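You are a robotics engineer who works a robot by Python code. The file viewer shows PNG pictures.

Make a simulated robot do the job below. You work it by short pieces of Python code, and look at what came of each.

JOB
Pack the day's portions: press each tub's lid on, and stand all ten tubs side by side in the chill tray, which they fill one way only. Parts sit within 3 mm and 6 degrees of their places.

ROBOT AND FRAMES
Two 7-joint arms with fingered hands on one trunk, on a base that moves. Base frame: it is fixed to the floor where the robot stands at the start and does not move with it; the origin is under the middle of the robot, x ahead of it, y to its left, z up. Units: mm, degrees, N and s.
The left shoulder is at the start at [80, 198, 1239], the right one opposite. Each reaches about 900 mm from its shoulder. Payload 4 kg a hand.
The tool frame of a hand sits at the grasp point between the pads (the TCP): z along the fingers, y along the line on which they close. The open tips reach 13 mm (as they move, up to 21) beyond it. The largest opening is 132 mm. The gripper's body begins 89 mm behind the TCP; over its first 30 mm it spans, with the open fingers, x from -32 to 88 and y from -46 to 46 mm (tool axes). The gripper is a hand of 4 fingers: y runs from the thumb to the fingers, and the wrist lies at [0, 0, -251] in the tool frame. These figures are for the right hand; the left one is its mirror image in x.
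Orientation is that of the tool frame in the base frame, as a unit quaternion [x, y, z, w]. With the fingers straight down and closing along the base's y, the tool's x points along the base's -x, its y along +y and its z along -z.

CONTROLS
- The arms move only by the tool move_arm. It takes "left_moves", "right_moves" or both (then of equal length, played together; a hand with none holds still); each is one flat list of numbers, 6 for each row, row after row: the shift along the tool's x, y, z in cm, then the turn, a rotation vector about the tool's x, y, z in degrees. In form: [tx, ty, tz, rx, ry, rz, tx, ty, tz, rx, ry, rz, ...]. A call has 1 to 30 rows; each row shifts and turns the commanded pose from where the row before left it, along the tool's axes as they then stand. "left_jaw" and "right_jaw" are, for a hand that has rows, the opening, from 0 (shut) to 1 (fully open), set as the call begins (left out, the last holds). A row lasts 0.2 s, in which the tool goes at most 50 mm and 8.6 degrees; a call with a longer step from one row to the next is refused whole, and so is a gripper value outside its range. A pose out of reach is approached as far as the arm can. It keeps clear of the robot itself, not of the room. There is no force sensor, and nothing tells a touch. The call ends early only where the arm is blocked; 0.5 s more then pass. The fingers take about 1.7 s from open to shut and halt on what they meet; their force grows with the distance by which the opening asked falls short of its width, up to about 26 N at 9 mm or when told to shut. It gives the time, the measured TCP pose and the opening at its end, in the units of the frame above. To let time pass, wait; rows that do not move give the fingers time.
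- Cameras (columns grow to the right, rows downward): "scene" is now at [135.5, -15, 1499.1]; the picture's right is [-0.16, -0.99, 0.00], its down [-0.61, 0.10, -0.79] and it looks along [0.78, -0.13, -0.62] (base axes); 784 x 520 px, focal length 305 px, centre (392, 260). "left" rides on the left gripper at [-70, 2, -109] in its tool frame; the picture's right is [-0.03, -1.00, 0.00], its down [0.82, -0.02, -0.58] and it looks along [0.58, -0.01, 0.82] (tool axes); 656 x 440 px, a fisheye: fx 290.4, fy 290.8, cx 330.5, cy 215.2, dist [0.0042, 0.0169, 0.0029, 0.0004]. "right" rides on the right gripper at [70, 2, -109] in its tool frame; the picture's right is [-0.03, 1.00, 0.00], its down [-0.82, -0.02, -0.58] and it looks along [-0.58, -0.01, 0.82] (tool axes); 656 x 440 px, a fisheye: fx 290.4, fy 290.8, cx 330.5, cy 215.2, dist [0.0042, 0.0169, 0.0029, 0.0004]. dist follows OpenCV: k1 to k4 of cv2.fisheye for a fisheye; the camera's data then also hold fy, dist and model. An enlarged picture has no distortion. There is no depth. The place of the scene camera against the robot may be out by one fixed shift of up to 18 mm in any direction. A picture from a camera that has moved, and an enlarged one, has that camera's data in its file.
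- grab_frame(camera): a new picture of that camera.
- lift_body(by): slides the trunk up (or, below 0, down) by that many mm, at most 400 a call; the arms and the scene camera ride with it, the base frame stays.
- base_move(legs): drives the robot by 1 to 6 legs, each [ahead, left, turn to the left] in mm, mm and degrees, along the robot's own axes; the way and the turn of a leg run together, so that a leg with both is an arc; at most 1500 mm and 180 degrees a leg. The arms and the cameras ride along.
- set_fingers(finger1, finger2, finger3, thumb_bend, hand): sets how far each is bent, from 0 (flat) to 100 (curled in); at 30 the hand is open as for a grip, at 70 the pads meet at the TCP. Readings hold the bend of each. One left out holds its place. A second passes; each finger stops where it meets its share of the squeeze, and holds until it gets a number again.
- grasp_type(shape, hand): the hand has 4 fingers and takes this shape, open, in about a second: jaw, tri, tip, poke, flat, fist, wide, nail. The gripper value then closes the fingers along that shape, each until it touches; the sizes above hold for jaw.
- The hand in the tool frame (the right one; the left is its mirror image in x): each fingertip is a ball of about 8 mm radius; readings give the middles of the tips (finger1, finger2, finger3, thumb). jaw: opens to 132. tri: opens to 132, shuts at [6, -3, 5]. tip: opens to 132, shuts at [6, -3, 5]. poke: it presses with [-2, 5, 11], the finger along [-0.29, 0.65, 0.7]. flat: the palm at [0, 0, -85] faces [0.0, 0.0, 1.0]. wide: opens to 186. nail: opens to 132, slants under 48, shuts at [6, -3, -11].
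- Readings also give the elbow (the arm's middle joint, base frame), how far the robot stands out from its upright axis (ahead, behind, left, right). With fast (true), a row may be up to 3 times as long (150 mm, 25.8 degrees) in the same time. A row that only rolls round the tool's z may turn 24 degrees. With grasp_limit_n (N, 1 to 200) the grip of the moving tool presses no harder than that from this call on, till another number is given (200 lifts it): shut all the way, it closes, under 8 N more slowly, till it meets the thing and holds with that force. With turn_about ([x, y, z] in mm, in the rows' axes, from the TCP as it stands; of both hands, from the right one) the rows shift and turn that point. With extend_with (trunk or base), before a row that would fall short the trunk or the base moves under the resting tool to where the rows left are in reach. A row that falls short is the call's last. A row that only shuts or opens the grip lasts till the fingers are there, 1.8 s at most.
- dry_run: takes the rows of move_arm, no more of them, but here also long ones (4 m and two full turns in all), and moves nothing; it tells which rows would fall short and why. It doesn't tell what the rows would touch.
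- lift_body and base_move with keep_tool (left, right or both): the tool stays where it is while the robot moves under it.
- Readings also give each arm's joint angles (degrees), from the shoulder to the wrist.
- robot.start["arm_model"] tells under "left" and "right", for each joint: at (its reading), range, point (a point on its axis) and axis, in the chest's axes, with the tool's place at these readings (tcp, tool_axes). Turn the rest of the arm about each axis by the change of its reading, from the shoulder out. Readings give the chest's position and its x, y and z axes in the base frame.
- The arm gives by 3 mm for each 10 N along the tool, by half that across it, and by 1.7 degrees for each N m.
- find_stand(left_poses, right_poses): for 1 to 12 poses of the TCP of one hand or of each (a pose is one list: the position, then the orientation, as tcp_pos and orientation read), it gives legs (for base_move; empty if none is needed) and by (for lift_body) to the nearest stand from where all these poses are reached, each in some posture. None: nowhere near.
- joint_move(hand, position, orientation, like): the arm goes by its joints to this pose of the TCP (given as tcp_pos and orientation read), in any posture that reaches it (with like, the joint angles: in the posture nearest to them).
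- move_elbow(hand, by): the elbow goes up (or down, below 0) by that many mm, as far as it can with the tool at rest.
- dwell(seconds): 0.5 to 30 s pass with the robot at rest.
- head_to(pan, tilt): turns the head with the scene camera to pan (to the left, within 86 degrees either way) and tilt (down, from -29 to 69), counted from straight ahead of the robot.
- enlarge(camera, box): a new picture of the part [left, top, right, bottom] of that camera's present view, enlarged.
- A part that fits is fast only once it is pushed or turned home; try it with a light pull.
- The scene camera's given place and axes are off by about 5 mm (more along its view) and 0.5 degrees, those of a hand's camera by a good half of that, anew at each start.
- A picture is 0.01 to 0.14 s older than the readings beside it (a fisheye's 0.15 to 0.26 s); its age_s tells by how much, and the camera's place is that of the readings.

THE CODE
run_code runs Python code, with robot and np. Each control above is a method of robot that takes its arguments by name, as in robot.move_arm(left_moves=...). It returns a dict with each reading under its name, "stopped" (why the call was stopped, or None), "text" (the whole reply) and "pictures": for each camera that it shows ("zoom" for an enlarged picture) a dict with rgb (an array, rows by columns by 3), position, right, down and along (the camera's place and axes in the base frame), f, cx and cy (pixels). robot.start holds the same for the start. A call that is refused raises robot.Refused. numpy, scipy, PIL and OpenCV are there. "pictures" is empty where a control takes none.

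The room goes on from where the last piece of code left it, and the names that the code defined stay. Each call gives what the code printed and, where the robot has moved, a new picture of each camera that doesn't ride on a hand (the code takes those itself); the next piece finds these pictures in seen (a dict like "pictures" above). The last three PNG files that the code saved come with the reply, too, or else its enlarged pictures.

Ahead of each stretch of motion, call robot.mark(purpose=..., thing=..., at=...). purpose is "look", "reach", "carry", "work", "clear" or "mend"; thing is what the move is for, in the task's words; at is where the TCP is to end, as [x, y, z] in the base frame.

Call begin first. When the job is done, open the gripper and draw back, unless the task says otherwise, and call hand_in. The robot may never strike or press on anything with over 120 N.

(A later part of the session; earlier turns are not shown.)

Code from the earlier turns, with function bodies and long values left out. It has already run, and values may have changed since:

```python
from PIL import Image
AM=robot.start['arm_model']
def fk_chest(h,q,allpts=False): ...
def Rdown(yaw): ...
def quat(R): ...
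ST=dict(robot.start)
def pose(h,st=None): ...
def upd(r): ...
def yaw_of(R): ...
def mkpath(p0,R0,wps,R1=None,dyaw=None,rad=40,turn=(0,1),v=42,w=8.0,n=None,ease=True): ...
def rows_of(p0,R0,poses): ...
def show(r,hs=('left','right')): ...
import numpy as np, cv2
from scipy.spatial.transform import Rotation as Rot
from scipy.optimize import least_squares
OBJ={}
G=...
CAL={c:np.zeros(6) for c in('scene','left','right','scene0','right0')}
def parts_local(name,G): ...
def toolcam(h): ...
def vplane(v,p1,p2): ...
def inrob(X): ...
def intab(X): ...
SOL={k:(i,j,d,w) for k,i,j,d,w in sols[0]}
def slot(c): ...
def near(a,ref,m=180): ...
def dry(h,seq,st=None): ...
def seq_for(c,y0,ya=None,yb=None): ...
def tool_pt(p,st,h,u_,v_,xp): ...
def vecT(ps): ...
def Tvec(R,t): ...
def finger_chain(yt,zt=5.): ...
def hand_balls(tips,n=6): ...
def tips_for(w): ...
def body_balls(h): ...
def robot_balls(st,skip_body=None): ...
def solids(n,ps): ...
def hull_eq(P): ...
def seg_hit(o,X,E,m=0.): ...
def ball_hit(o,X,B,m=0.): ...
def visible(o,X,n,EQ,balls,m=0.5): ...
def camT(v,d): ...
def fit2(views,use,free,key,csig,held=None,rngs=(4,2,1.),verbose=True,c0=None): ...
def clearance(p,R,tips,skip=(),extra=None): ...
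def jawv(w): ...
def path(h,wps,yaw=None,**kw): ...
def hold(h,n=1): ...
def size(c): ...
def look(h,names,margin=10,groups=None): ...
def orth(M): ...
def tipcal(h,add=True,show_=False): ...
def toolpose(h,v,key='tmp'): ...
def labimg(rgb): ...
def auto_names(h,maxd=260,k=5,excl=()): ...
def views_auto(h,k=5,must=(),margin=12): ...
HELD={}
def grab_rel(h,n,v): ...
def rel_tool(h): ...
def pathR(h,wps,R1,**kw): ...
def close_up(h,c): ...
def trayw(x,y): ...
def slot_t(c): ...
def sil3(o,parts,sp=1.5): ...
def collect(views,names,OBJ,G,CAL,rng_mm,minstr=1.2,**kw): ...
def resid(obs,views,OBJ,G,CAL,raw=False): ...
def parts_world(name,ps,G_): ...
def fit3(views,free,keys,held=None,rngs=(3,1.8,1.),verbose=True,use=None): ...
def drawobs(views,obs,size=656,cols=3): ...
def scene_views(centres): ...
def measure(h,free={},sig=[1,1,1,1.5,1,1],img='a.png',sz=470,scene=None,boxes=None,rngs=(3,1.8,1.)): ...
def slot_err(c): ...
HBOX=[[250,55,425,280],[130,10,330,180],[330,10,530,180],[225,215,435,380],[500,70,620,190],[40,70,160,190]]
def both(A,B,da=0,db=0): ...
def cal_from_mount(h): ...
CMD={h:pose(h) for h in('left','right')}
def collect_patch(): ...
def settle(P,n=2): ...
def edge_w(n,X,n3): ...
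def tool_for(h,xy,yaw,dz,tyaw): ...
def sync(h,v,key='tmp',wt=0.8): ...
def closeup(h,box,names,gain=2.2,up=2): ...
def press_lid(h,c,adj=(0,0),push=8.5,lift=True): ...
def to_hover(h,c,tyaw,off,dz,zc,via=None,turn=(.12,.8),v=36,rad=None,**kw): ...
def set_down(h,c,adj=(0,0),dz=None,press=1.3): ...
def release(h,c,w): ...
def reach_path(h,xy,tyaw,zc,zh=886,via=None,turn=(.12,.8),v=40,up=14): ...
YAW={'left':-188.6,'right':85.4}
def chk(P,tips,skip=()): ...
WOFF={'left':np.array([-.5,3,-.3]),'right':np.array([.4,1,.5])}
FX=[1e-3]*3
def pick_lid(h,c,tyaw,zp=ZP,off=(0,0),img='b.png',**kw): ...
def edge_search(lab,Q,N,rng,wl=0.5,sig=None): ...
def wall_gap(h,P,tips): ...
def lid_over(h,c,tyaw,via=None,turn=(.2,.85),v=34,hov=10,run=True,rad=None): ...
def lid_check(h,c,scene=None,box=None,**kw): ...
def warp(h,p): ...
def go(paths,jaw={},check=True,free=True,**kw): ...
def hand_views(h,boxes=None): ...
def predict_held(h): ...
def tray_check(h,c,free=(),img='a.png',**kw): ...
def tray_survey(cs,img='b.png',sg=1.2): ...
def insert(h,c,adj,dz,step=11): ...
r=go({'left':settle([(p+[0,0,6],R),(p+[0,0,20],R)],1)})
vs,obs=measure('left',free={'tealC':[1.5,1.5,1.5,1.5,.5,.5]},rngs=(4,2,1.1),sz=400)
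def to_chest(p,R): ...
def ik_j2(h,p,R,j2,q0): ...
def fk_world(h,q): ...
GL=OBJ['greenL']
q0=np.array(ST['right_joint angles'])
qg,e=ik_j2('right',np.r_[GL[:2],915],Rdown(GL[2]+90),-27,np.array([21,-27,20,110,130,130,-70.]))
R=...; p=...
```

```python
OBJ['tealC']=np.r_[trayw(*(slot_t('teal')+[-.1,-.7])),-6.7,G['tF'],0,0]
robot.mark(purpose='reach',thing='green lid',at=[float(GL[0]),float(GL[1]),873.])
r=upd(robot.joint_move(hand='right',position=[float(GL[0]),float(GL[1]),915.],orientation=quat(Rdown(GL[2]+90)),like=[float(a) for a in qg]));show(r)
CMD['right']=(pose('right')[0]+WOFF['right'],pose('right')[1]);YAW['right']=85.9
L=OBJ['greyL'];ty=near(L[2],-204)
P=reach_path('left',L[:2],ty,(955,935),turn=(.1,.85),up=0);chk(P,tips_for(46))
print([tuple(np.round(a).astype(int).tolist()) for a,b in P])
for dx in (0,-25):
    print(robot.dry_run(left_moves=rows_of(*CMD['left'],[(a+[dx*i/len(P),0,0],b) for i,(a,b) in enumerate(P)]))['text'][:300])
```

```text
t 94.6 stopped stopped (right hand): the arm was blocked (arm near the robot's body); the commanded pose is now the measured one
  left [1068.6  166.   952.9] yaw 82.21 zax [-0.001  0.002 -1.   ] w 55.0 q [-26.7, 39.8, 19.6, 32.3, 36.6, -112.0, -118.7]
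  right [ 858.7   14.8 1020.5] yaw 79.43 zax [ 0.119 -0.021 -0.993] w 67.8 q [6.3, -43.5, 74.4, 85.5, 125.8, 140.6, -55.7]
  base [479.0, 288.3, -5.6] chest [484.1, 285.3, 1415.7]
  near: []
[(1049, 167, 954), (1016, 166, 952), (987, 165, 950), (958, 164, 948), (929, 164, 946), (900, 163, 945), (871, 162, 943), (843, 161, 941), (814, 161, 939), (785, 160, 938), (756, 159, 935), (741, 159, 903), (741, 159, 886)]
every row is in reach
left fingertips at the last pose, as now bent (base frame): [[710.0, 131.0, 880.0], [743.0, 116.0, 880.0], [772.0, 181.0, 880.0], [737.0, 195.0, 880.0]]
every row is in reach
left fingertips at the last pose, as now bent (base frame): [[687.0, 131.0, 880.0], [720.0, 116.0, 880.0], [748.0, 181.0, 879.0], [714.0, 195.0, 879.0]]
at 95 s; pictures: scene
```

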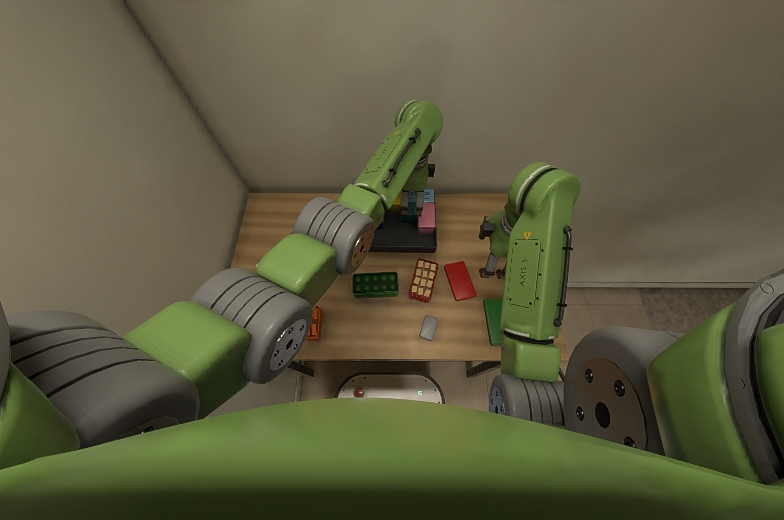

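```python
CMD['right']=(pose('right')[0]+WOFF['right'],pose('right')[1]);CMD['left']=(2*pose('left')[0]-warp('left',pose('left')[0])+WOFF['left'],pose('left')[1])
p,R=CMD['right']
robot.mark(purpose='mend',thing='green lid',at=[860.,0.,925.])
P=mkpath(p,R,[np.array([872,8,975]),np.array([862,-5,925])],Rdown(85.9),rad=30,v=26,turn=(0,.8))
r=go({'right':P},{'right':1.0})
q0=np.array(ST['right_joint angles'])
qg,e=ik_j2('right',np.r_[GL[:2],915],Rdown(GL[2]+90),-24,np.array([21,-27,20,110,130,130,-70.]));print(qg,e)
def rear(q):
    r3=168*np.sin(np.radians(-q[1]))+60;a=np.radians(abs(q[0]));return 77-r3*np.cos(a)-60*np.sin(a)
for t_ in np.linspace(0,1,6):
    q=q0+(qg-q0)*t_;p,R=fk_world('right',q);print(p.round(),round(yaw_of(R)),R[:,2].round(2),round(rear(q)))
```

```text
right n=5 t=96.7 at [862.7  -3.9 925.5] err [0.7 1.1 0.5] rot [-0.2 -0.2  0.1] w 131.1 q [9.1, -32.0, 60.5, 73.7, 134.5, 127.3, -56.0] chest 1422.3
[ 20.959 -24.      9.229 124.594 124.639 141.709 -77.859] 2.0812612316599447e-13
[860.  -5. 927.] 86 [ 0.01 -0.   -1.  ] -80
[838. -13. 917.] 86 [ 0. -0. -1.] -77
[815. -18. 911.] 86 [-0. -0. -1.] -74
[790. -21. 908.] 86 [-0. -0. -1.] -71
[765. -22. 910.] 86 [-0. -0. -1.] -68
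[740. -20. 915.] 86 [-0. -0. -1.] -64
at 97 s; pictures: scene
```

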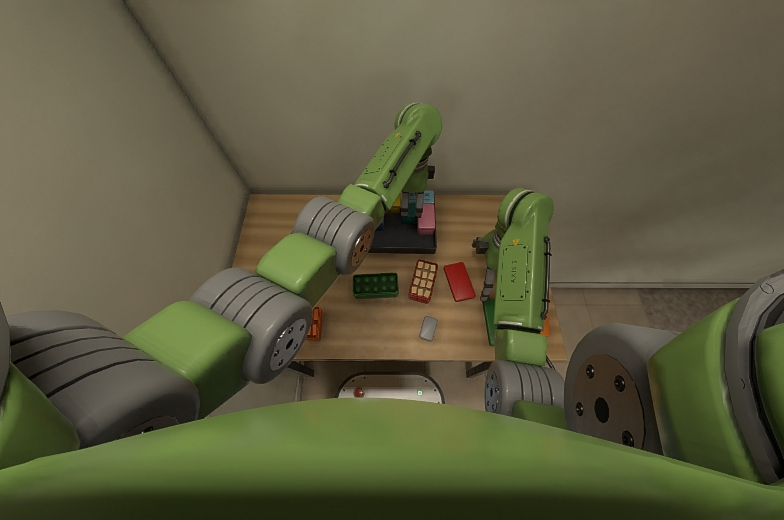

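```python
qg,e=ik_j2('right',np.r_[GL[:2],918],Rdown(GL[2]+90),-27,qg);print(qg)
robot.mark(purpose='reach',thing='green lid',at=[float(GL[0]),float(GL[1]),873.])
r=upd(robot.joint_move(hand='right',position=[float(GL[0]),float(GL[1]),918.],orientation=quat(Rdown(GL[2]+90)),like=[float(a) for a in qg]));show(r)
```

```text
[ 20.958 -27.     14.83  121.879 124.815 141.476 -77.682]
t 98.2 stopped stopped (right hand): the arm was blocked (arm near the robot's body); the commanded pose is now the measured one
  left [1070.9  164.4  952.7] yaw 82.21 zax [-0.003  0.    -1.   ] w 55.0 q [-26.7, 37.8, 29.4, 23.9, 36.2, -111.1, -119.1]
  right [797.1 -21.5 912.1] yaw 85.87 zax [ 0.003  0.003 -1.   ] w 131.1 q [16.2, -37.7, 50.7, 93.5, 129.7, 135.0, -68.2]
  base [479.0, 288.3, -5.6] chest [485.1, 285.3, 1401.4]
at 98 s; pictures: scene
```

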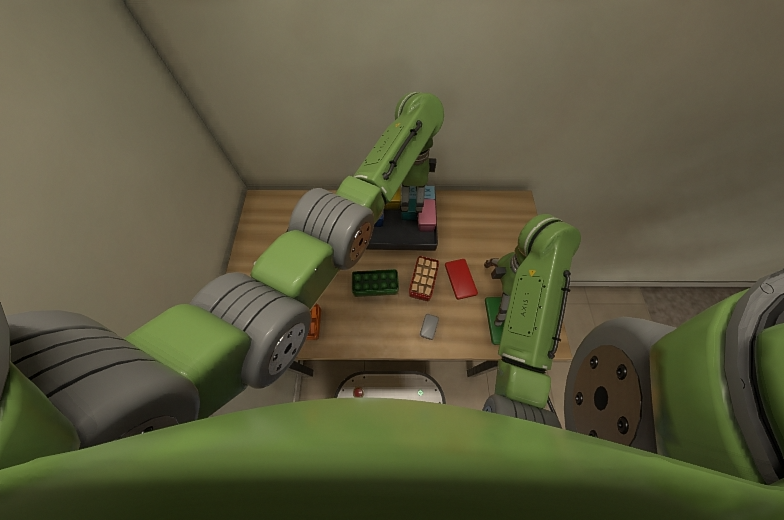

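```python
robot.mark(purpose='mend',thing='purple lid',at=[float(OBJ['purpleL'][0]),float(OBJ['purpleL'][1]),873.])
print(ST['trunk travel left (down, up)'])
r=upd(robot.lift_body(by=24));show(r)
r=upd(robot.base_move(legs=[[-90,0,0]]));show(r)
r=upd(robot.dwell(seconds=0.5));show(r)
def rescene():
    sv=scene_views([OBJ['tray'],[860,450],[830,0],[850,230]]);v=sv[0]
    ob=fit3(sv,{},{'stmp':np.r_[5,5,3,.4,.4,.4]},rngs=(8,4,2,1));CAL['scene']=CAL['stmp'].copy();print(CAL['scene'])
    Image.fromarray(drawobs(sv,ob,600,2)).save('a.png')
rescene();tray_survey(['yellow','blue','pink','teal'])
```

```text
[-813.0, 27.0]
t 99.2 stopped None
  left [1068.1  164.9  978.5] yaw 82.21 zax [-0.001  0.002 -1.   ] w 55.0 q [-26.7, 37.6, 29.3, 24.2, 36.2, -111.1, -119.1]
  right [797.8 -20.7 936.5] yaw 85.87 zax [ 0.004  0.001 -1.   ] w 131.1 q [16.2, -38.2, 51.4, 92.9, 130.3, 134.3, -67.7]
  base [479.0, 288.3, -5.6] chest [482.9, 285.0, 1426.0]
t 100.9 stopped None
  left [975.5 173.9 979.8] yaw 82.30 zax [ 0.002  0.001 -1.   ] w 55.0 q [-26.7, 37.9, 29.0, 24.1, 36.1, -110.9, -119.3]
  right [704.3 -10.7 937.9] yaw 85.87 zax [ 0.006  0.003 -1.   ] w 131.1 q [16.2, -38.1, 51.3, 92.8, 130.3, 134.3, -67.6]
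  base [390.3, 295.0, -6.0] chest [388.6, 295.0, 1426.1]
t 101.4 stopped None
  left [980.8 174.1 977.6] yaw 82.30 zax [-0.003  0.    -1.   ] w 55.0 q [-26.8, 37.2, 29.7, 24.4, 36.3, -111.4, -119.0]
  right [707.2 -10.  936.7] yaw 85.87 zax [ 0.004  0.001 -1.   ] w 131.1 q [16.2, -38.4, 51.4, 93.1, 130.3, 134.3, -67.7]
  base [391.2, 298.8, -5.8] chest [395.6, 293.8, 1426.3]
  fit stmp [-1.74 -2.89  1.66 -0.17  0.12 -0.02] redL:274/0.08 redT:460/0.12 tray:238/0.06 ice:9/0.24 pinkC:54/0.33 greenT:121/0.23 greyL:144/0.11 greenL:76/0.24 whiteT:28/0.17
[ 6.965 10.065 -0.92  -0.381  0.113 -0.028]
  fit stmp [ 0.12  0.2  -0.32  0.02 -0.01 -0.01] redL:15/0.10 redT:51/0.03 tray:125/0.03 ice:10/0.25 pinkC:71/0.07
{'yellow': [-1.0, 0.3, -0.2, -0.0], 'blue': [-1.2, -0.4, -0.0, -0.0], 'pink': [-1.9, 0.1, 0.3, -0.1], 'teal': [-0.1, -0.7, 0.2, 0.0]}
at 101 s; pictures: scene, a.png, b.png
```

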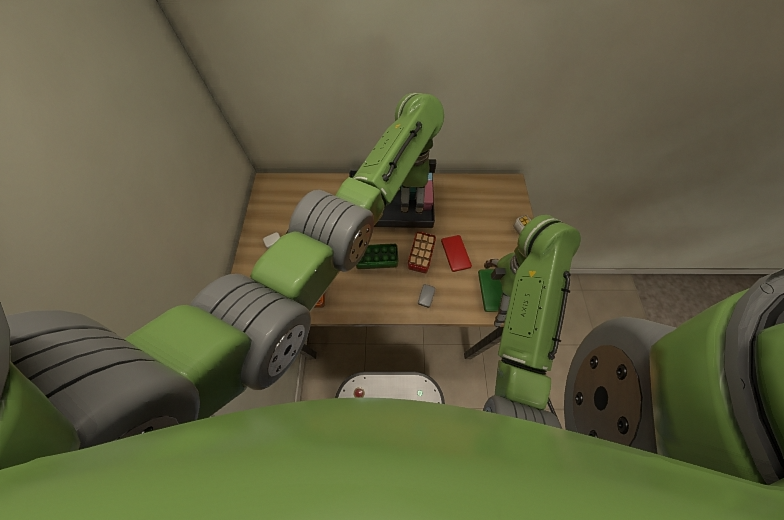

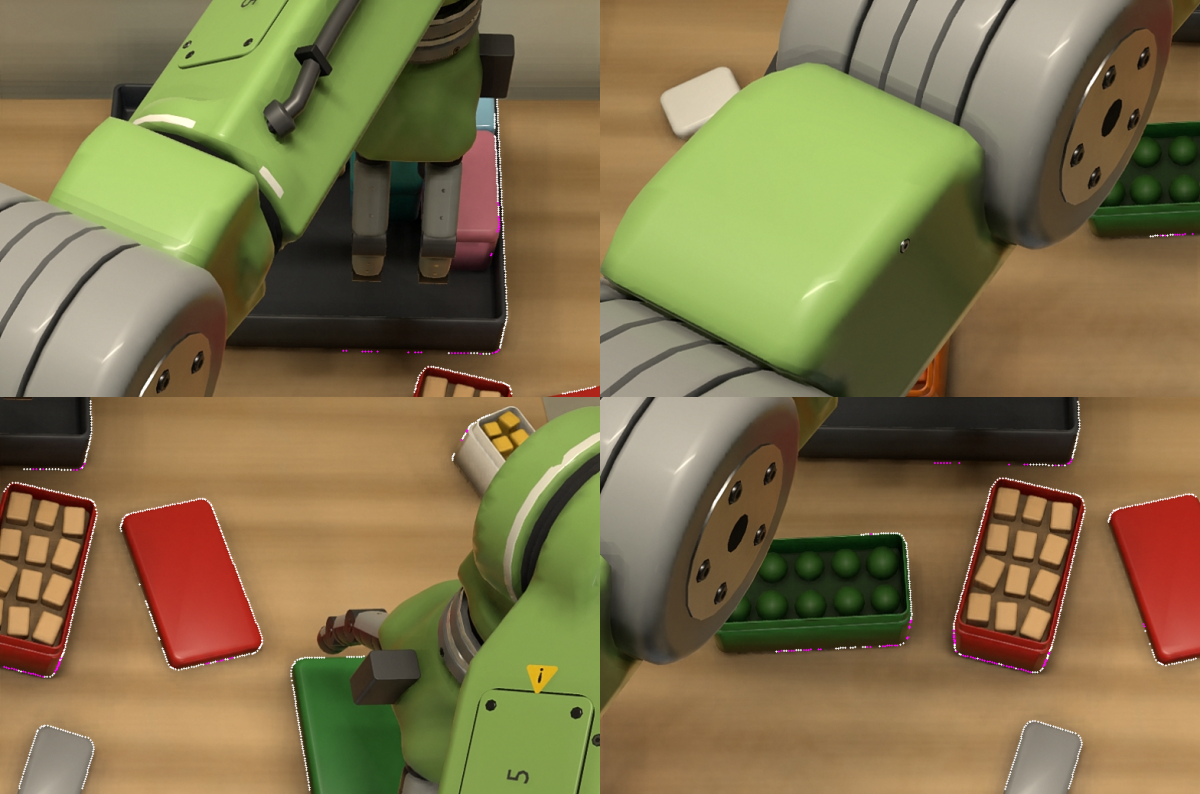

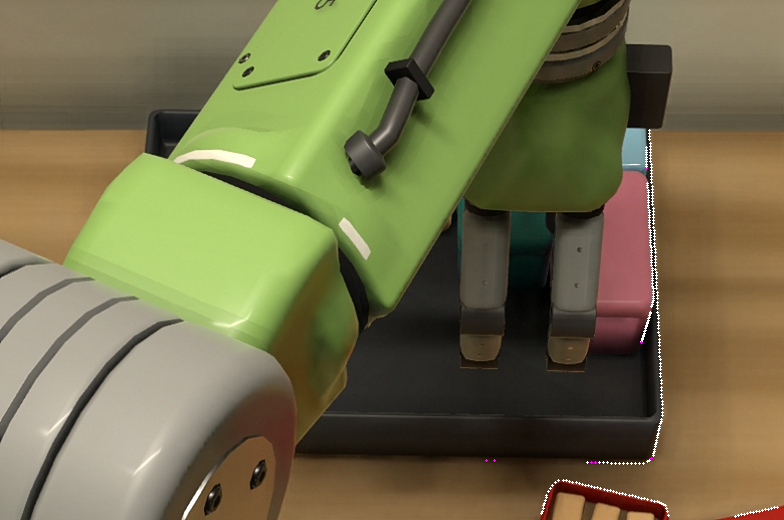

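```python
OBJ['pinkC']=np.r_[trayw(*(slot_t('pink')+[-.7,.3])),OBJ['pinkC'][2],G['tF'],0,0]
def resync(h):
    p,R=pose(h);CMD[h]=(2*p-warp(h,p)+WOFF[h],R)
resync('left');resync('right')
L=OBJ['purpleL'];ty=near(L[2]+90,-272);OL=OBJ['orangeL']
Pl=mkpath(*CMD['left'],[np.r_[L[:2]+[5,-40],950],np.r_[L[:2],925],np.r_[L[:2],887]],Rdown(ty),rad=30,turn=(0,.8),v=36)
Pr=mkpath(*CMD['right'],[np.r_[OL[:2],925],np.r_[OL[:2],887]],Rdown(OL[2]),rad=25,turn=(0,.85),w=8.3)
n=max(len(Pl),len(Pr));Pl=mkpath(*CMD['left'],[np.r_[L[:2]+[5,-40],950],np.r_[L[:2],925],np.r_[L[:2],887]],Rdown(ty),rad=30,turn=(0,.8),v=36,n=n)
chk(Pl,tips_for(119));chk(Pr,tips_for(100));YAW['left']=ty;YAW['right']=OL[2]
robot.mark(purpose='reach',thing='purple lid',at=[float(L[0]),float(L[1]),873.])
r=go({'left':settle(Pl),'right':settle(Pr)},{'left':jawv(119),'right':jawv(45)})
print(r['left_fingertips'])
vs,obs=measure('left',free={'purpleL':[.4,.4,.3]+FX},boxes=HBOX+[[200,90,460,260]],rngs=(5,2.5,1.1),sz=400);sync('left',vs[0])
rescene_=0
tray_survey(['yellow','blue','pink','teal'])
```

```text
near: []
  near: []
 left n=16 t=105.3 at [938.  495.9 887.1] err [-1.5 -4.6  0.1] rot [-0.1 -0.1 -0.2] w 121.6 q [7.3, -1.6, 45.6, 48.5, 37.0, -112.8, -147.2] chest 1425.9
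 right n=16 t=105.3 at [ 735.4 -133.2  887.5] err [ 0.4 -0.2  0.5] rot [ 0.1  0.2 -0.1] w 46.6 q [33.0, -10.2, 27.8, 84.2, 134.6, 127.6, 19.8] chest 1425.9
[[-18.1, 68.4, 5.9], [17.8, 67.8, 5.0], [18.2, -68.9, 4.9], [-19.1, -68.6, 5.1]]
  fit tmp [ 1.75  0.92  0.63 -0.07 -0.25 -0.07] whiteL:119/0.09 purpleL:625/0.05 greyT:278/0.43 purpleT:114/0.45 greenT:64/0.60 tray:66/0.12
  purpleL [939.362 500.797  -2.359  -0.     -0.      0.   ]
  tool [938.863 500.681 887.322] yaw 87.24 tilt [-0.097  0.009] | minus cmd [-0.652  0.167  0.322] -0.38 | minus read [0.863 4.781 0.222]
  fit stmp [ 0.08  2.59 -1.35  0.14 -0.02 -0.01] redL:16/0.23 greyT:52/0.06 redT:53/0.09 tray:377/0.06 ice:108/0.16 yellowC:131/0.08 blueC:145/0.10 pinkC:140/0.06 tealC:89/0.18
{'yellow': [-1.1, 0.3, -0.2, -0.0], 'blue': [-1.3, -0.4, -0.1, -0.0], 'pink': [-2.3, 0.1, 0.2, -0.0], 'teal': [-1.2, -0.7, 0.0, -0.0]}
at 105 s; pictures: scene, a.png, b.png
```

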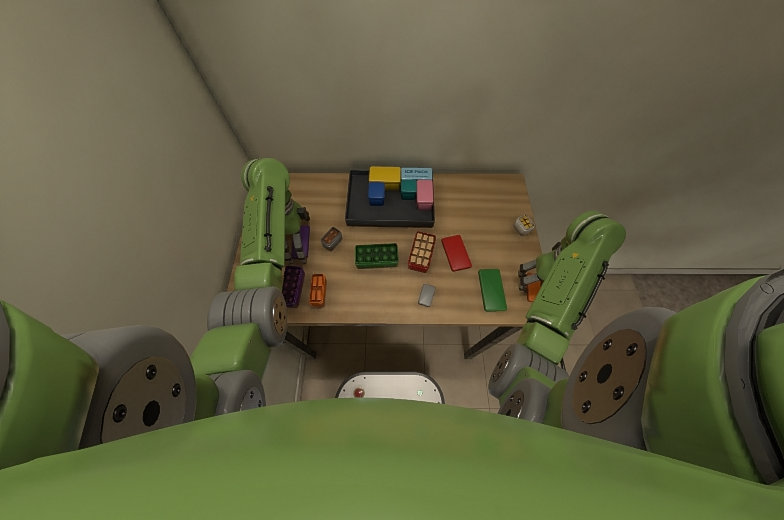

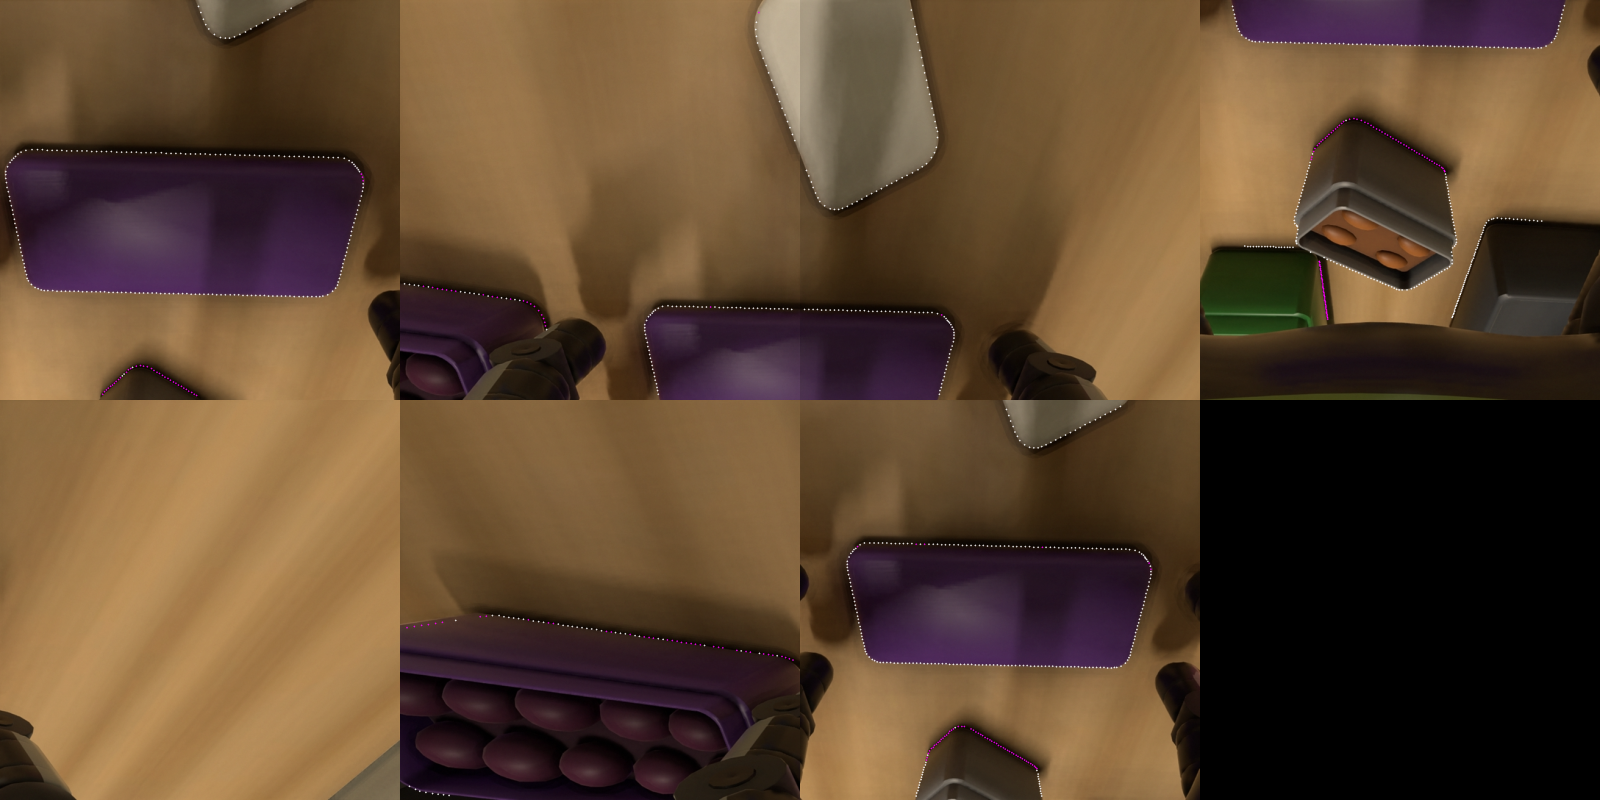

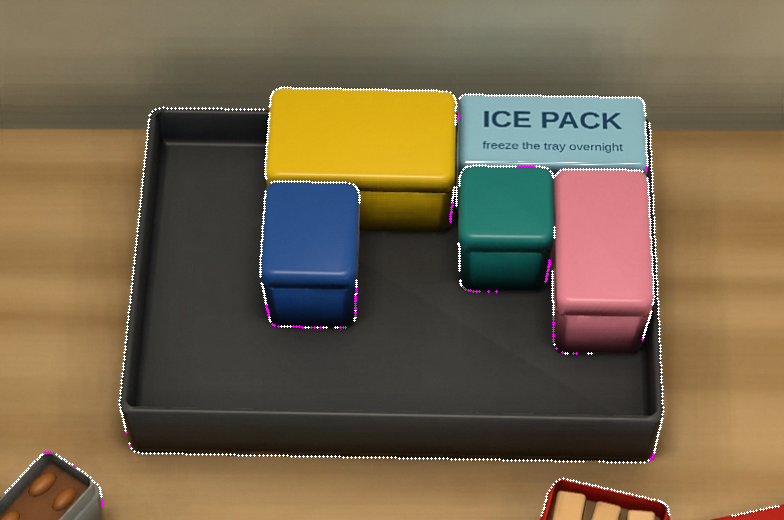

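```python
CAL['scene']=CAL['stmp'].copy()
WB=[[195,85,465,265],[130,10,330,180],[330,10,530,180],[225,215,435,380],[500,70,620,190],[40,70,160,190]]
vs=pick_lid('left','purple',87,zp=873.2,img=None,boxes=WB)
lid_over('left','purple',-279.5)
lid_check('left','purple',scene=[OBJ['purpleT'][:2]+[30,-90]],box=[195,60,465,250],boxes=WB)
```

```text
left n=3 t=106.3 at [939.6 495.8 872.3] err [ 0.2 -5.  -0.9] rot [ 0.1 -0.1  0.3] w 121.6 q [7.2, -0.3, 43.2, 47.5, 35.5, -109.9, -148.1] chest 1425.9
 left n=2 t=107.2 at [939.5 495.7 872.6] err [ 0.1 -5.1 -0.6] rot [ 0.1 -0.1  0.3] w 106.1 q [7.2, -0.2, 43.2, 47.4, 35.5, -110.0, -148.1] chest 1425.9
   [[-18.6, 60.2, 4.4], [18.0, 61.0, 4.9], [18.1, -59.7, 4.9], [-19.0, -61.1, 4.8]]
  fit tmp [ 0.28  0.05  1.02 -0.13 -0.25 -0.08] whiteL:99/0.06 purpleL:344/0.04 greyT:229/0.39 purpleT:98/0.44 greenT:16/0.55 tray:43/0.11
  purpleL [938.493 501.164  -3.002   0.03   -0.055  -0.018]
  in tool purpleL [-1.63   0.437 13.665] x axis [ 0.012 -1.    -0.008] z axis [ 0.003  0.008 -1.   ]
   tool-cmd [-0.387 -1.23  -0.424]
  near: []
  walls (np.float64(92.0), np.float64(209.9)) 8
 left n=10 t=109.3 at [794.2 505.4 924.3] err [-0.5 -7.7 -0.5] rot [-0.1  0.1  0.2] w 99.0 q [10.0, -39.1, 62.8, 76.7, 43.8, -124.8, -149.1] chest 1425.1
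   [[-18.2, 57.8, 5.3], [17.5, 58.2, 5.2], [18.2, -58.0, 4.6], [-18.9, -58.2, 6.2]]
  fit tmp [-1.32  2.61 -0.29  0.27  0.23  0.02] purpleL:310/0.11 purpleT:244/0.23 orangeT:220/0.04 greenT:148/0.37 whiteL:94/0.13
  fit stmp [ 0.48  0.11 -0.81  0.   -0.01 -0.03] purpleL:64/0.59 greyT:119/0.22 purpleT:92/0.04 orangeT:190/0.06 greenT:178/0.14
  purpleT [794.361 515.026  -9.626   0.      0.     -0.   ]
  purpleL [793.637 511.218  -8.974  52.863   0.145  -0.5  ]
  in tool purpleL [-1.149  0.104 13.374] x axis [ 0.008 -1.    -0.007] z axis [ 0.001  0.007 -1.   ]
  tool [793.549 510.025 925.312] yaw 81.51 tilt [-0.025  0.052] | minus cmd [-1.178 -3.101  0.468] 0.35 | minus read [-0.651  4.625  1.012]
lid-tub [-0.724 -3.808] 0.6524342950023225
at 109 s; pictures: scene, a.png, b.png
```

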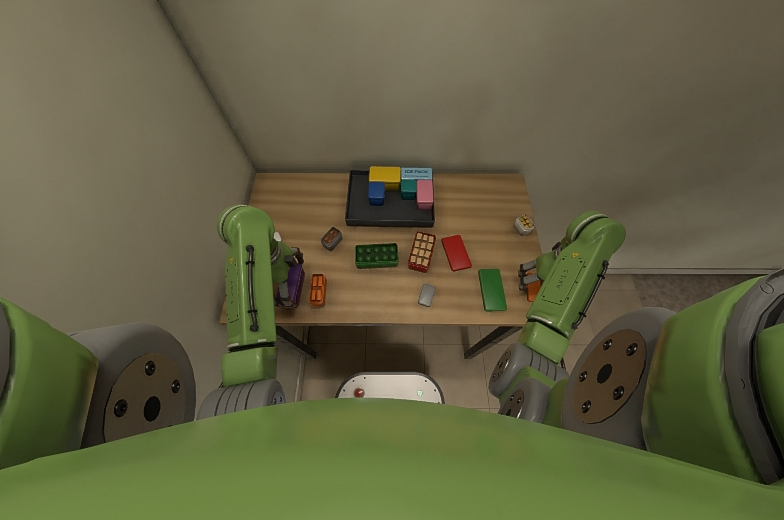

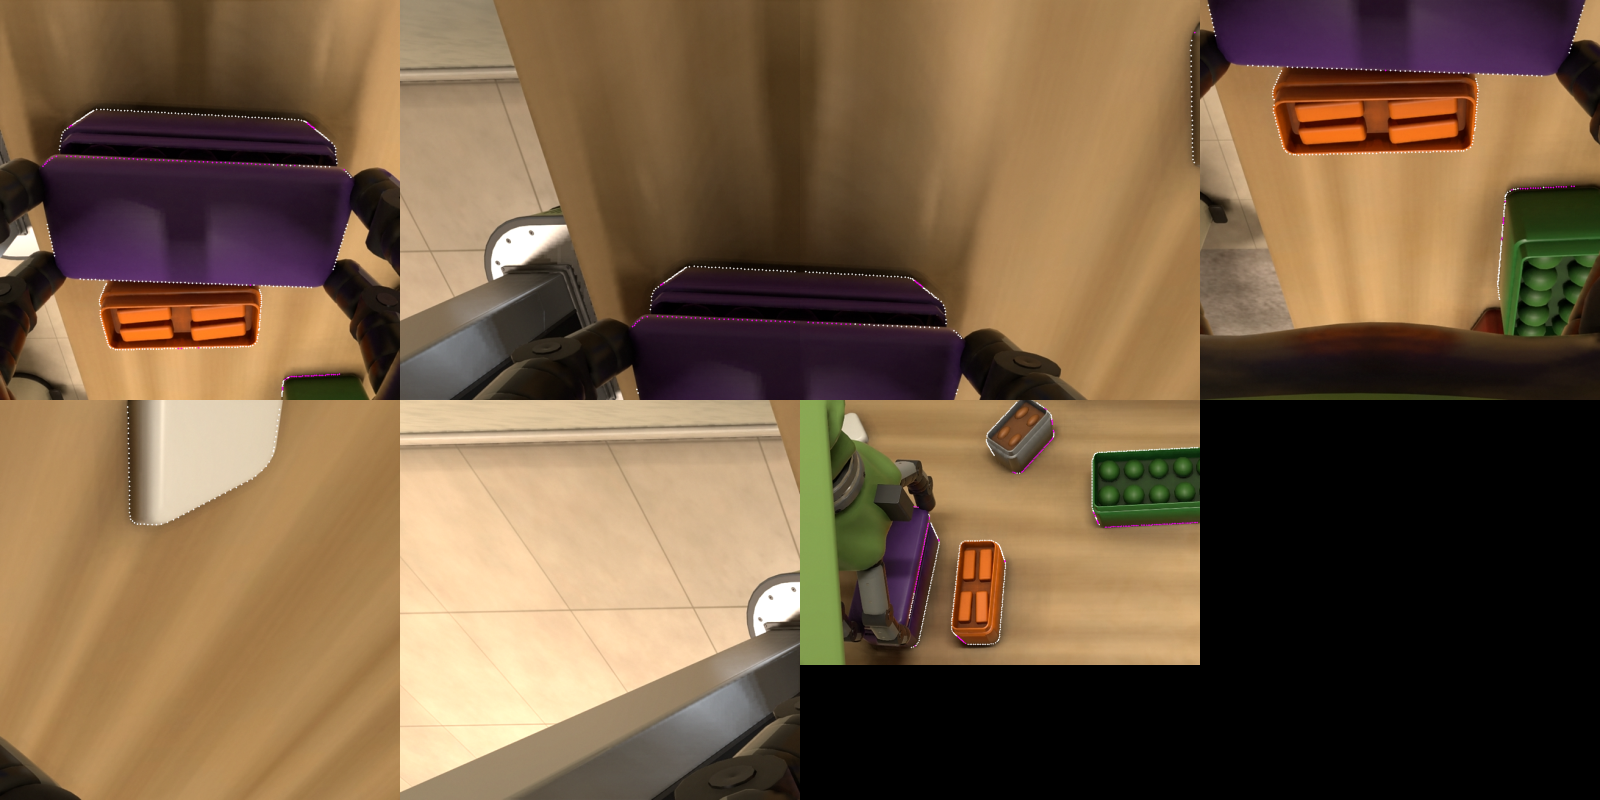

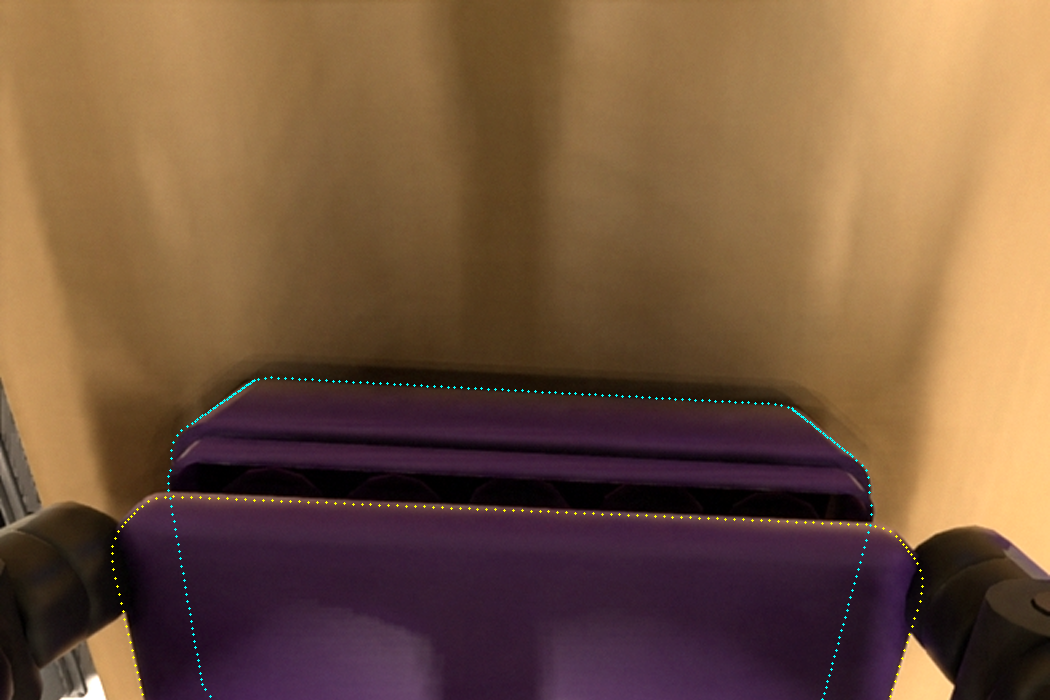

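```python
ok=press_lid('left','purple',adj=(0,-0.3))
if ok:
    close_up('left','purple');vs,obs=measure('left',sig=[.6,.6,.5,.6,.2,.2],rngs=(4,2,1.1),img=None,boxes=WB);sync('left',vs[0])
    Image.fromarray(closeup('left',[195,60,465,250],['purpleC'],gain=2.4,up=1.8)[300:800]).save('b.png')
```

```text
left n=5 t=110.6 at [795.  509.5 907.3] err [ 0.7 -4.1  1.9] rot [ 0.1 -0.2  0.1] w 98.9 q [10.6, -37.2, 59.6, 75.8, 41.5, -121.2, -152.3] chest 1425.4
  short of seat by 3.0 [[-18.2, 57.8, 5.3], [17.5, 58.2, 5.2], [18.2, -58.0, 4.6], [-18.9, -58.2, 6.2]]
 left n=3 t=111.2 at [795.7 509.7 905.1] err [ 1.4 -3.9  7.2] rot [ 0.3 -0.5  0.1] w 98.7 q [10.6, -36.6, 59.1, 75.5, 41.1, -120.7, -152.7] chest 1425.7
  pressed, gave by 8.3 [[-18.2, 57.8, 5.3], [17.5, 58.2, 5.2], [18.2, -58.0, 4.6], [-18.9, -58.2, 6.2]]
 left n=5 t=112.4 at [794.5 510.4 924.7] err [ 0.2 -3.2 -0.7] rot [ 0.1 -0.2  0.1] w 98.7 q [10.7, -38.9, 62.9, 76.6, 43.9, -125.1, -150.1] chest 1425.4
[[-18.2, 57.8, 5.3], [17.5, 58.2, 5.2], [18.2, -58.0, 4.6], [-18.9, -58.2, 6.2]]
  fit tmp [-0.52 -0.74  3.22  0.1   0.15 -0.11] orangeT:248/0.06 greenT:161/0.20 purpleC:398/0.19 whiteL:94/0.11 greyL:16/0.64 redT:25/0.06
  purpleC [794.369 515.984  -9.668  16.187   0.129  -0.277]
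  in tool purpleC [-1.299  0.052 46.977] x axis [ 0.012 -1.    -0.006] z axis [ 0.     0.006 -1.   ]
  tool [794.258 514.553 922.238] yaw 81.00 tilt [ 0.083 -0.189] | minus cmd [-0.058  0.981 -3.114] 0.15 | minus read [-0.242  4.153 -2.462]
at 112 s; pictures: scene, b.png
```

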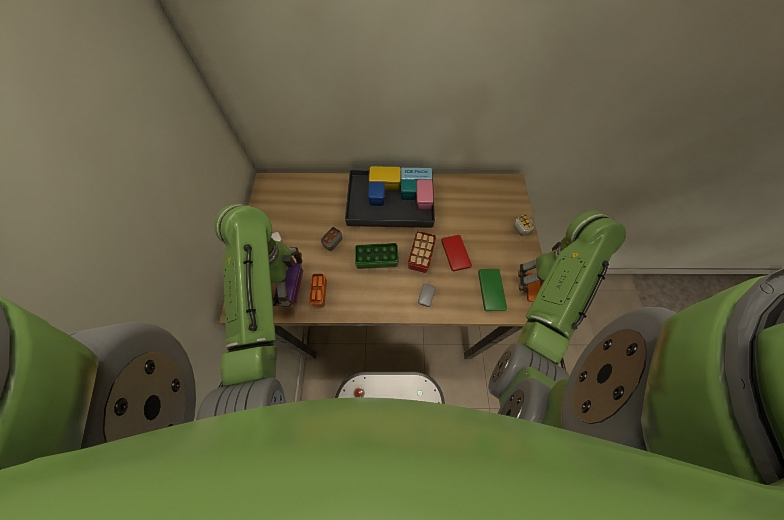

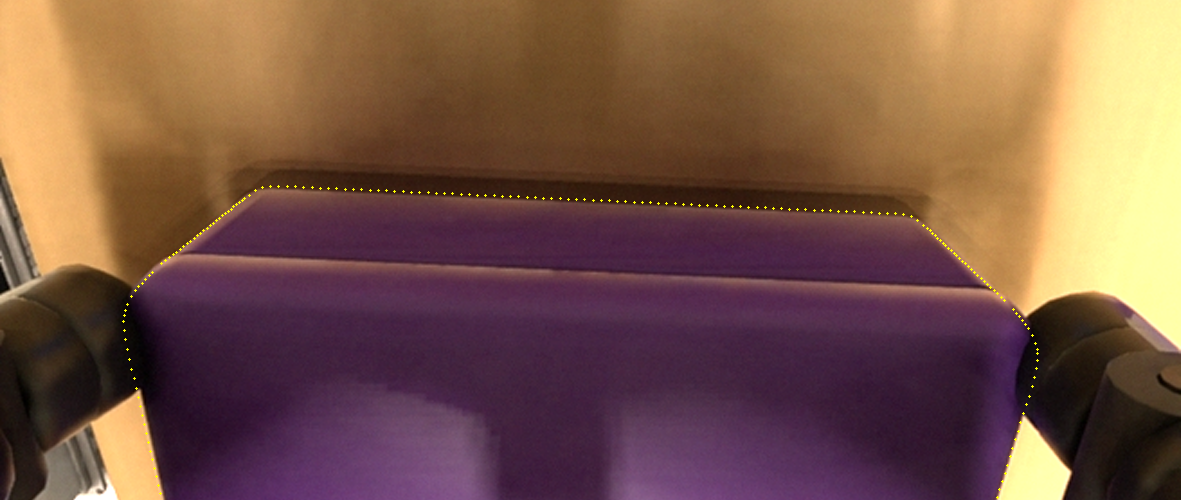

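```python
print(G);print({k:np.round(v,1).tolist() for k,v in OBJ.items()});print(HELD.keys(),YAW,WB,HBOX)
print({h:(CMD[h][0],yaw_of(CMD[h][1])) for h in CMD})
```

```text
{'z0': np.float64(859.0781735889476), 'p': 12.02, 'g': 1.4, 'rc': np.float64(6.170134522283813), 'hl': 11.0, 'rt': 3.9, 'rbl': 0.1, 'db': np.float64(-0.013315342733940748), 'hb': 38.0, 'rs': 0.5, 'rb': np.float64(0.11921439469513667), 'tp': 1.55, 'dn': np.float64(1.935135157589052), 'rcn': np.float64(5.0633418623991835), 'H': 42.1, 'tD': np.float64(189.30711264591716), 'tW': np.float64(261.5865999467647), 'trc': np.float64(6.157127405665488), 'tH': np.float64(38.0341643978652), 'iD': np.float64(46.807799100460855), 'iW': np.float64(95.23125163938133), 'irc': 4.0, 'iH': np.float64(58.36538318883659), 'irt': 3.0, 'hn': 8.2, 'gap': 0.0, 'ttp': 0.0, 'tF': 17.8}
{'whiteL': [954.4, 582.0, 114.1], 'redL': [860.0, 55.9, 7.7], 'greyL': [741.4, 158.9, -24.2], 'greenL': [740.2, -19.8, -4.1], 'orangeL': [735.0, -133.0, -13.9], 'greyT': [929.5, 406.8, -41.3], 'orangeT': [777.2, 444.8, -4.8], 'greenT': [863.1, 283.2, 87.6], 'redT': [863.6, 156.2, -20.9], 'whiteT': [920.6, -152.5, 18.8], 'tray': [1058.4, 225.6, -6.9], 'ice': [1114.7, 140.1, -6.9], 'yellowC': [1119.2, 236.8, 82.9, 17.8, -0.0, 0.0], 'blueC': [1062.1, 267.2, -6.9, 17.8, 0.0, 0.0], 'pinkC': [1043.9, 124.5, 173.4, 17.8, -0.0, -0.0], 'tealC': [1068.5, 169.2, -6.8, 17.8, 0.0, -0.0], 'purpleC': [794.4, 516.0, -9.7, 16.2, 0.1, -0.3]}
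dict_keys(['left']) {'left': -279.5, 'right': np.float64(-13.906366239354147)} [[195, 85, 465, 265], [130, 10, 330, 180], [330, 10, 530, 180], [225, 215, 435, 380], [500, 70, 620, 190], [40, 70, 160, 190]] [[250, 55, 425, 280], [130, 10, 330, 180], [330, 10, 530, 180], [225, 215, 435, 380], [500, 70, 620, 190], [40, 70, 160, 190]]
{'left': (array([794.258, 514.553, 922.238]), np.float64(81.00066605940833)), 'right': (array([ 734.973, -132.965,  887.   ]), np.float64(-13.90636623935415))}
at 112 s; pictures: none, as the robot has not moved
```

```python
r=robot.grab_frame(camera='scene');upd(r)
Image.fromarray(r['pictures']['scene']['rgb']).resize((1568,1040),Image.BICUBIC).save('a.png')
print({c:(slot_t(c).round(1).tolist(),np.round(slot(c),1).tolist()) for c in SOL})
print(SOL)
show(ST)
print(ST['left_fingertips'])
print(rel_tool('left'))
```

```text
{'green': ([30.1, 96.2], [1099.8, 317.5, -6.9]), 'yellow': ([60.1, 18.0], [1120.2, 236.3, 83.1]), 'teal': ([18.0, -54.1], [1069.8, 169.7, -6.9]), 'pink': ([-0.0, -102.2], [1046.2, 124.2, -6.9]), 'blue': ([0.0, 42.1], [1063.4, 267.4, -6.9]), 'white': ([12.0, -6.0], [1069.6, 218.2, 83.1]), 'orange': ([-48.1, 0.0], [1010.7, 231.4, -6.9]), 'grey': ([-24.0, -48.1], [1028.8, 180.7, 83.1]), 'red': ([-60.1, 72.1], [1007.4, 304.4, 83.1]), 'purple': ([-66.1, -72.1], [984.1, 161.9, 83.1])}
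{'green': (0, 0, 10, 5), 'yellow': (0, 5, 5, 8), 'teal': (4, 13, 4, 4), 'pink': (4, 17, 7, 4), 'blue': (5, 5, 5, 4), 'white': (5, 9, 3, 4), 'orange': (8, 9, 7, 3), 'grey': (8, 12, 3, 5), 'red': (10, 0, 5, 9), 'purple': (11, 12, 4, 9)}
t 112.4 stopped None
  left [794.5 510.4 924.7] yaw 80.92 zax [ 0.004  0.001 -1.   ] w 98.7 q [10.7, -38.9, 62.9, 76.6, 43.9, -125.1, -150.1]
  right [ 734.2 -134.4  887.6] yaw -14.01 zax [-0.004  0.002 -1.   ] w 46.6 q [33.0, -10.0, 27.8, 84.0, 134.6, 127.5, 19.8]
  base [391.0, 298.8, -5.8] chest [393.7, 296.0, 1425.4]
[[-18.2, 57.8, 5.3], [17.5, 58.2, 5.2], [18.2, -58.0, 4.6], [-18.9, -58.2, 6.2]]
(array([[ 0.012, -1.   ,  0.   ],
       [-1.   , -0.012,  0.006],
       [-0.006, -0.   , -1.   ]]), array([-1.299,  0.052, 46.977]))
at 112 s; pictures: a.png
```

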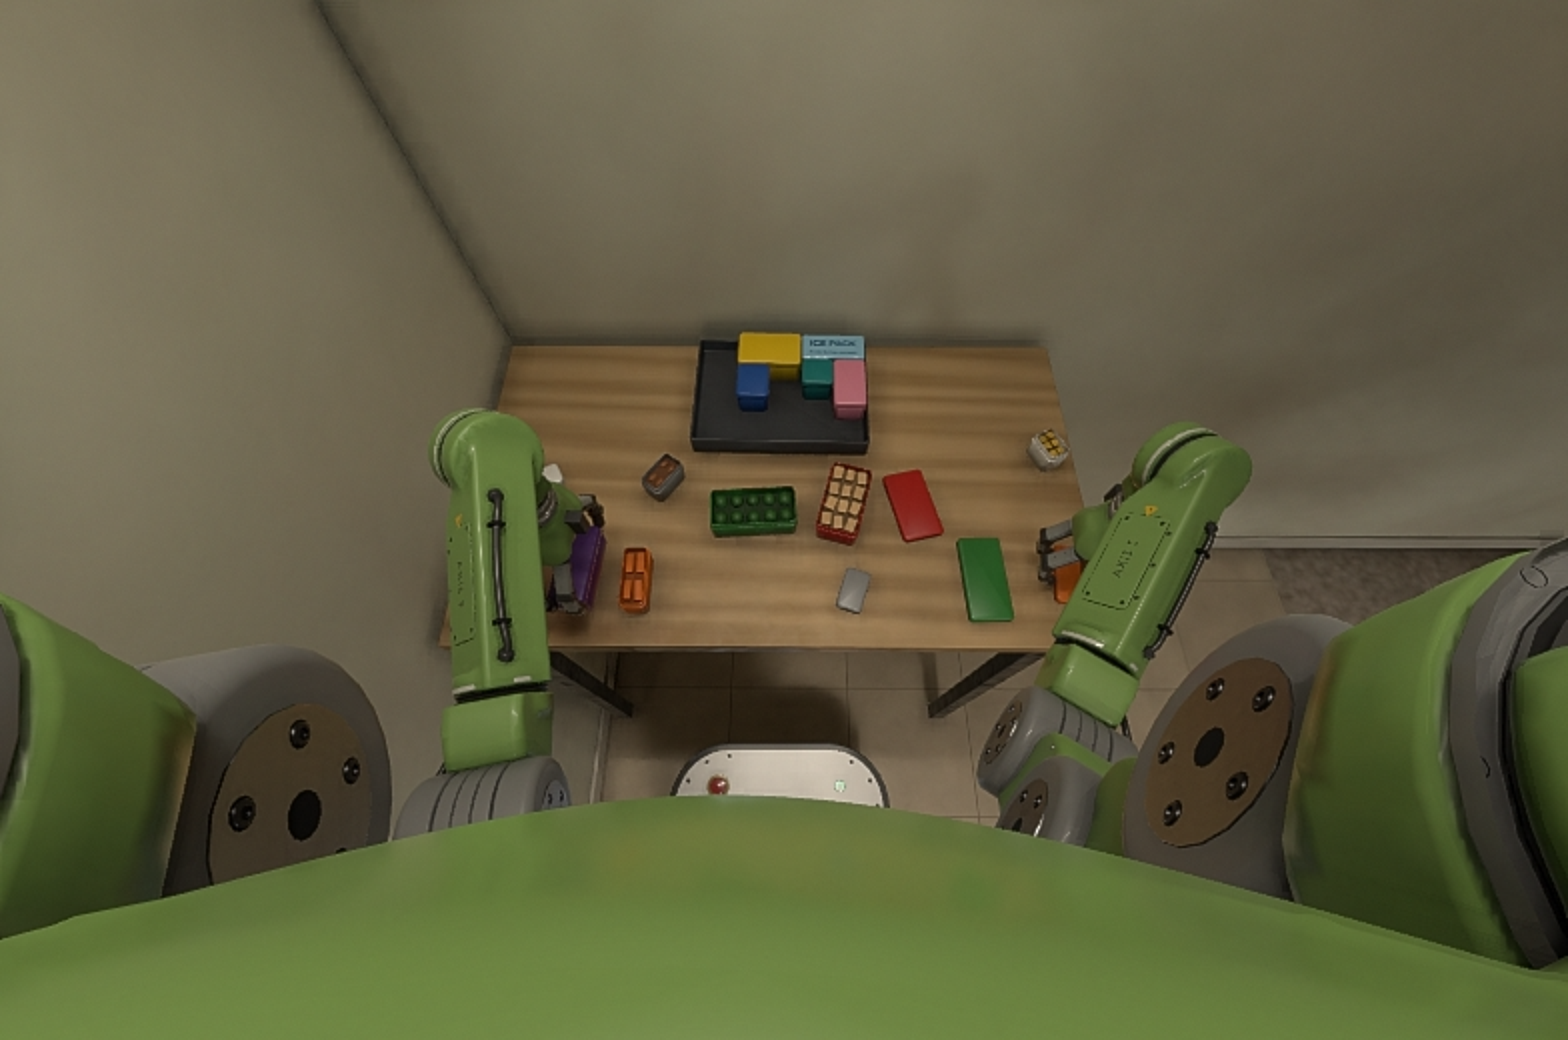

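```python
h='left';c='purple'
p,R=CMD[h];pt,Rt_=tool_for(h,trayw(*(slot_t(c)+np.array([-1.0,0.5]))),slot(c)[2],66,-187);zt=pt[2]+6
P=pathR(h,[np.r_[850,512,zt-8],np.r_[pt[:2]+[-25,25],zt],pt],Rt_,rad=[35,25],turn=(.15,.85),v=36,w=7.5,dyaw=near(yaw_of(Rt_),-187,360)-near(yaw_of(R),YAW[h],360))
print([tuple(np.round(a).astype(int).tolist())+(round(yaw_of(b)),) for a,b in P],len(P))
print(wall_gap(h,P,ST[h+'_fingertips']))
args={h+'_moves':rows_of(warp(h,CMD[h][0]),CMD[h][1],[(warp(h,a),b) for a,b in settle(P)])}
print(robot.dry_run(**args)['text'])
```

```text
[(808, 514, 934, 81), (834, 511, 956, 81), (853, 496, 968, 85), (863, 475, 971, 92), (870, 452, 972, 99), (878, 430, 972, 107), (885, 407, 973, 114), (893, 385, 973, 121), (900, 363, 974, 128), (908, 340, 974, 135), (915, 318, 975, 142), (923, 296, 975, 149), (931, 273, 976, 156), (938, 251, 976, 163), (946, 229, 977, 170), (955, 202, 978, 174), (974, 173, 975, 174), (985, 163, 972, 174)] 18
(np.float64(92.6), np.float64(148.1))
every row is in reach
left fingertips at the last pose, as now bent (base frame): [[959.0, 105.0, 970.0], [995.0, 101.0, 970.0], [1008.0, 217.0, 970.0], [971.0, 221.0, 969.0]]
at 112 s; pictures: scene
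```

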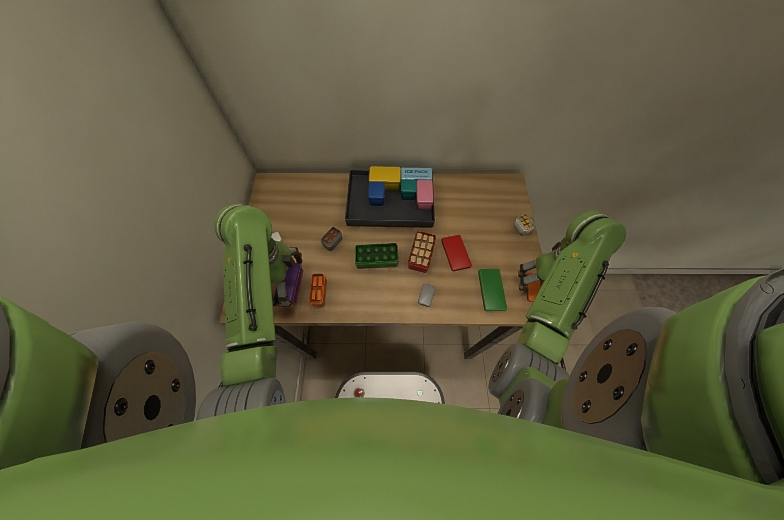

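```python
robot.mark(purpose='carry',thing='purple tub',at=[float(a) for a in np.r_[pt[:2],pt[2]-48]])
r=go({h:settle(P)});YAW[h]=-186;print(r[h+'_fingertips'])
predict_held(h)
vs=tray_check(h,c,free=['pink'],boxes=WB)
```

```text
left n=20 t=117.0 at [984.4 159.1 973.8] err [-0.1 -3.6  1.7] rot [-0.1 -0.1 -0.3] w 98.5 q [-27.6, 41.7, 30.4, 15.3, 33.2, -105.2, -29.9] chest 1421.1
[[-18.2, 57.8, 5.3], [17.5, 58.2, 5.2], [18.2, -58.0, 4.6], [-18.9, -58.2, 6.2]]
  fit tmp [ 0.46 -0.99 -1.85  0.02 -0.11 -0.11] redL:155/0.05 redT:101/0.26 tray:369/0.30 ice:192/0.03 yellowC:58/0.25 pinkC:110/0.02 tealC:114/0.17 purpleC:358/0.16 greenT:79/0.27 greyT:98/0.07 whiteT:68/0.21
  fit stmp [ 0.13 -0.2   0.53 -0.03  0.01 -0.09] redL:14/0.06 redT:53/0.14 tray:90/0.56 purpleC:75/0.68
  pinkC [1043.654  124.745  173.37    17.772   -0.      -0.   ]
  purpleC [982.962 162.321  82.825  68.857  -0.171  -0.32 ]
  in tool purpleC [-1.327 -0.243 47.06 ] x axis [ 0.012 -1.    -0.005] z axis [-0.001  0.005 -1.   ]
purple lid error [-1.44  0.35 -0.3  51.06] {'pink': [-2.6, 0.3, 0.2, -0.0]}
at 117 s; pictures: scene, a.png
```

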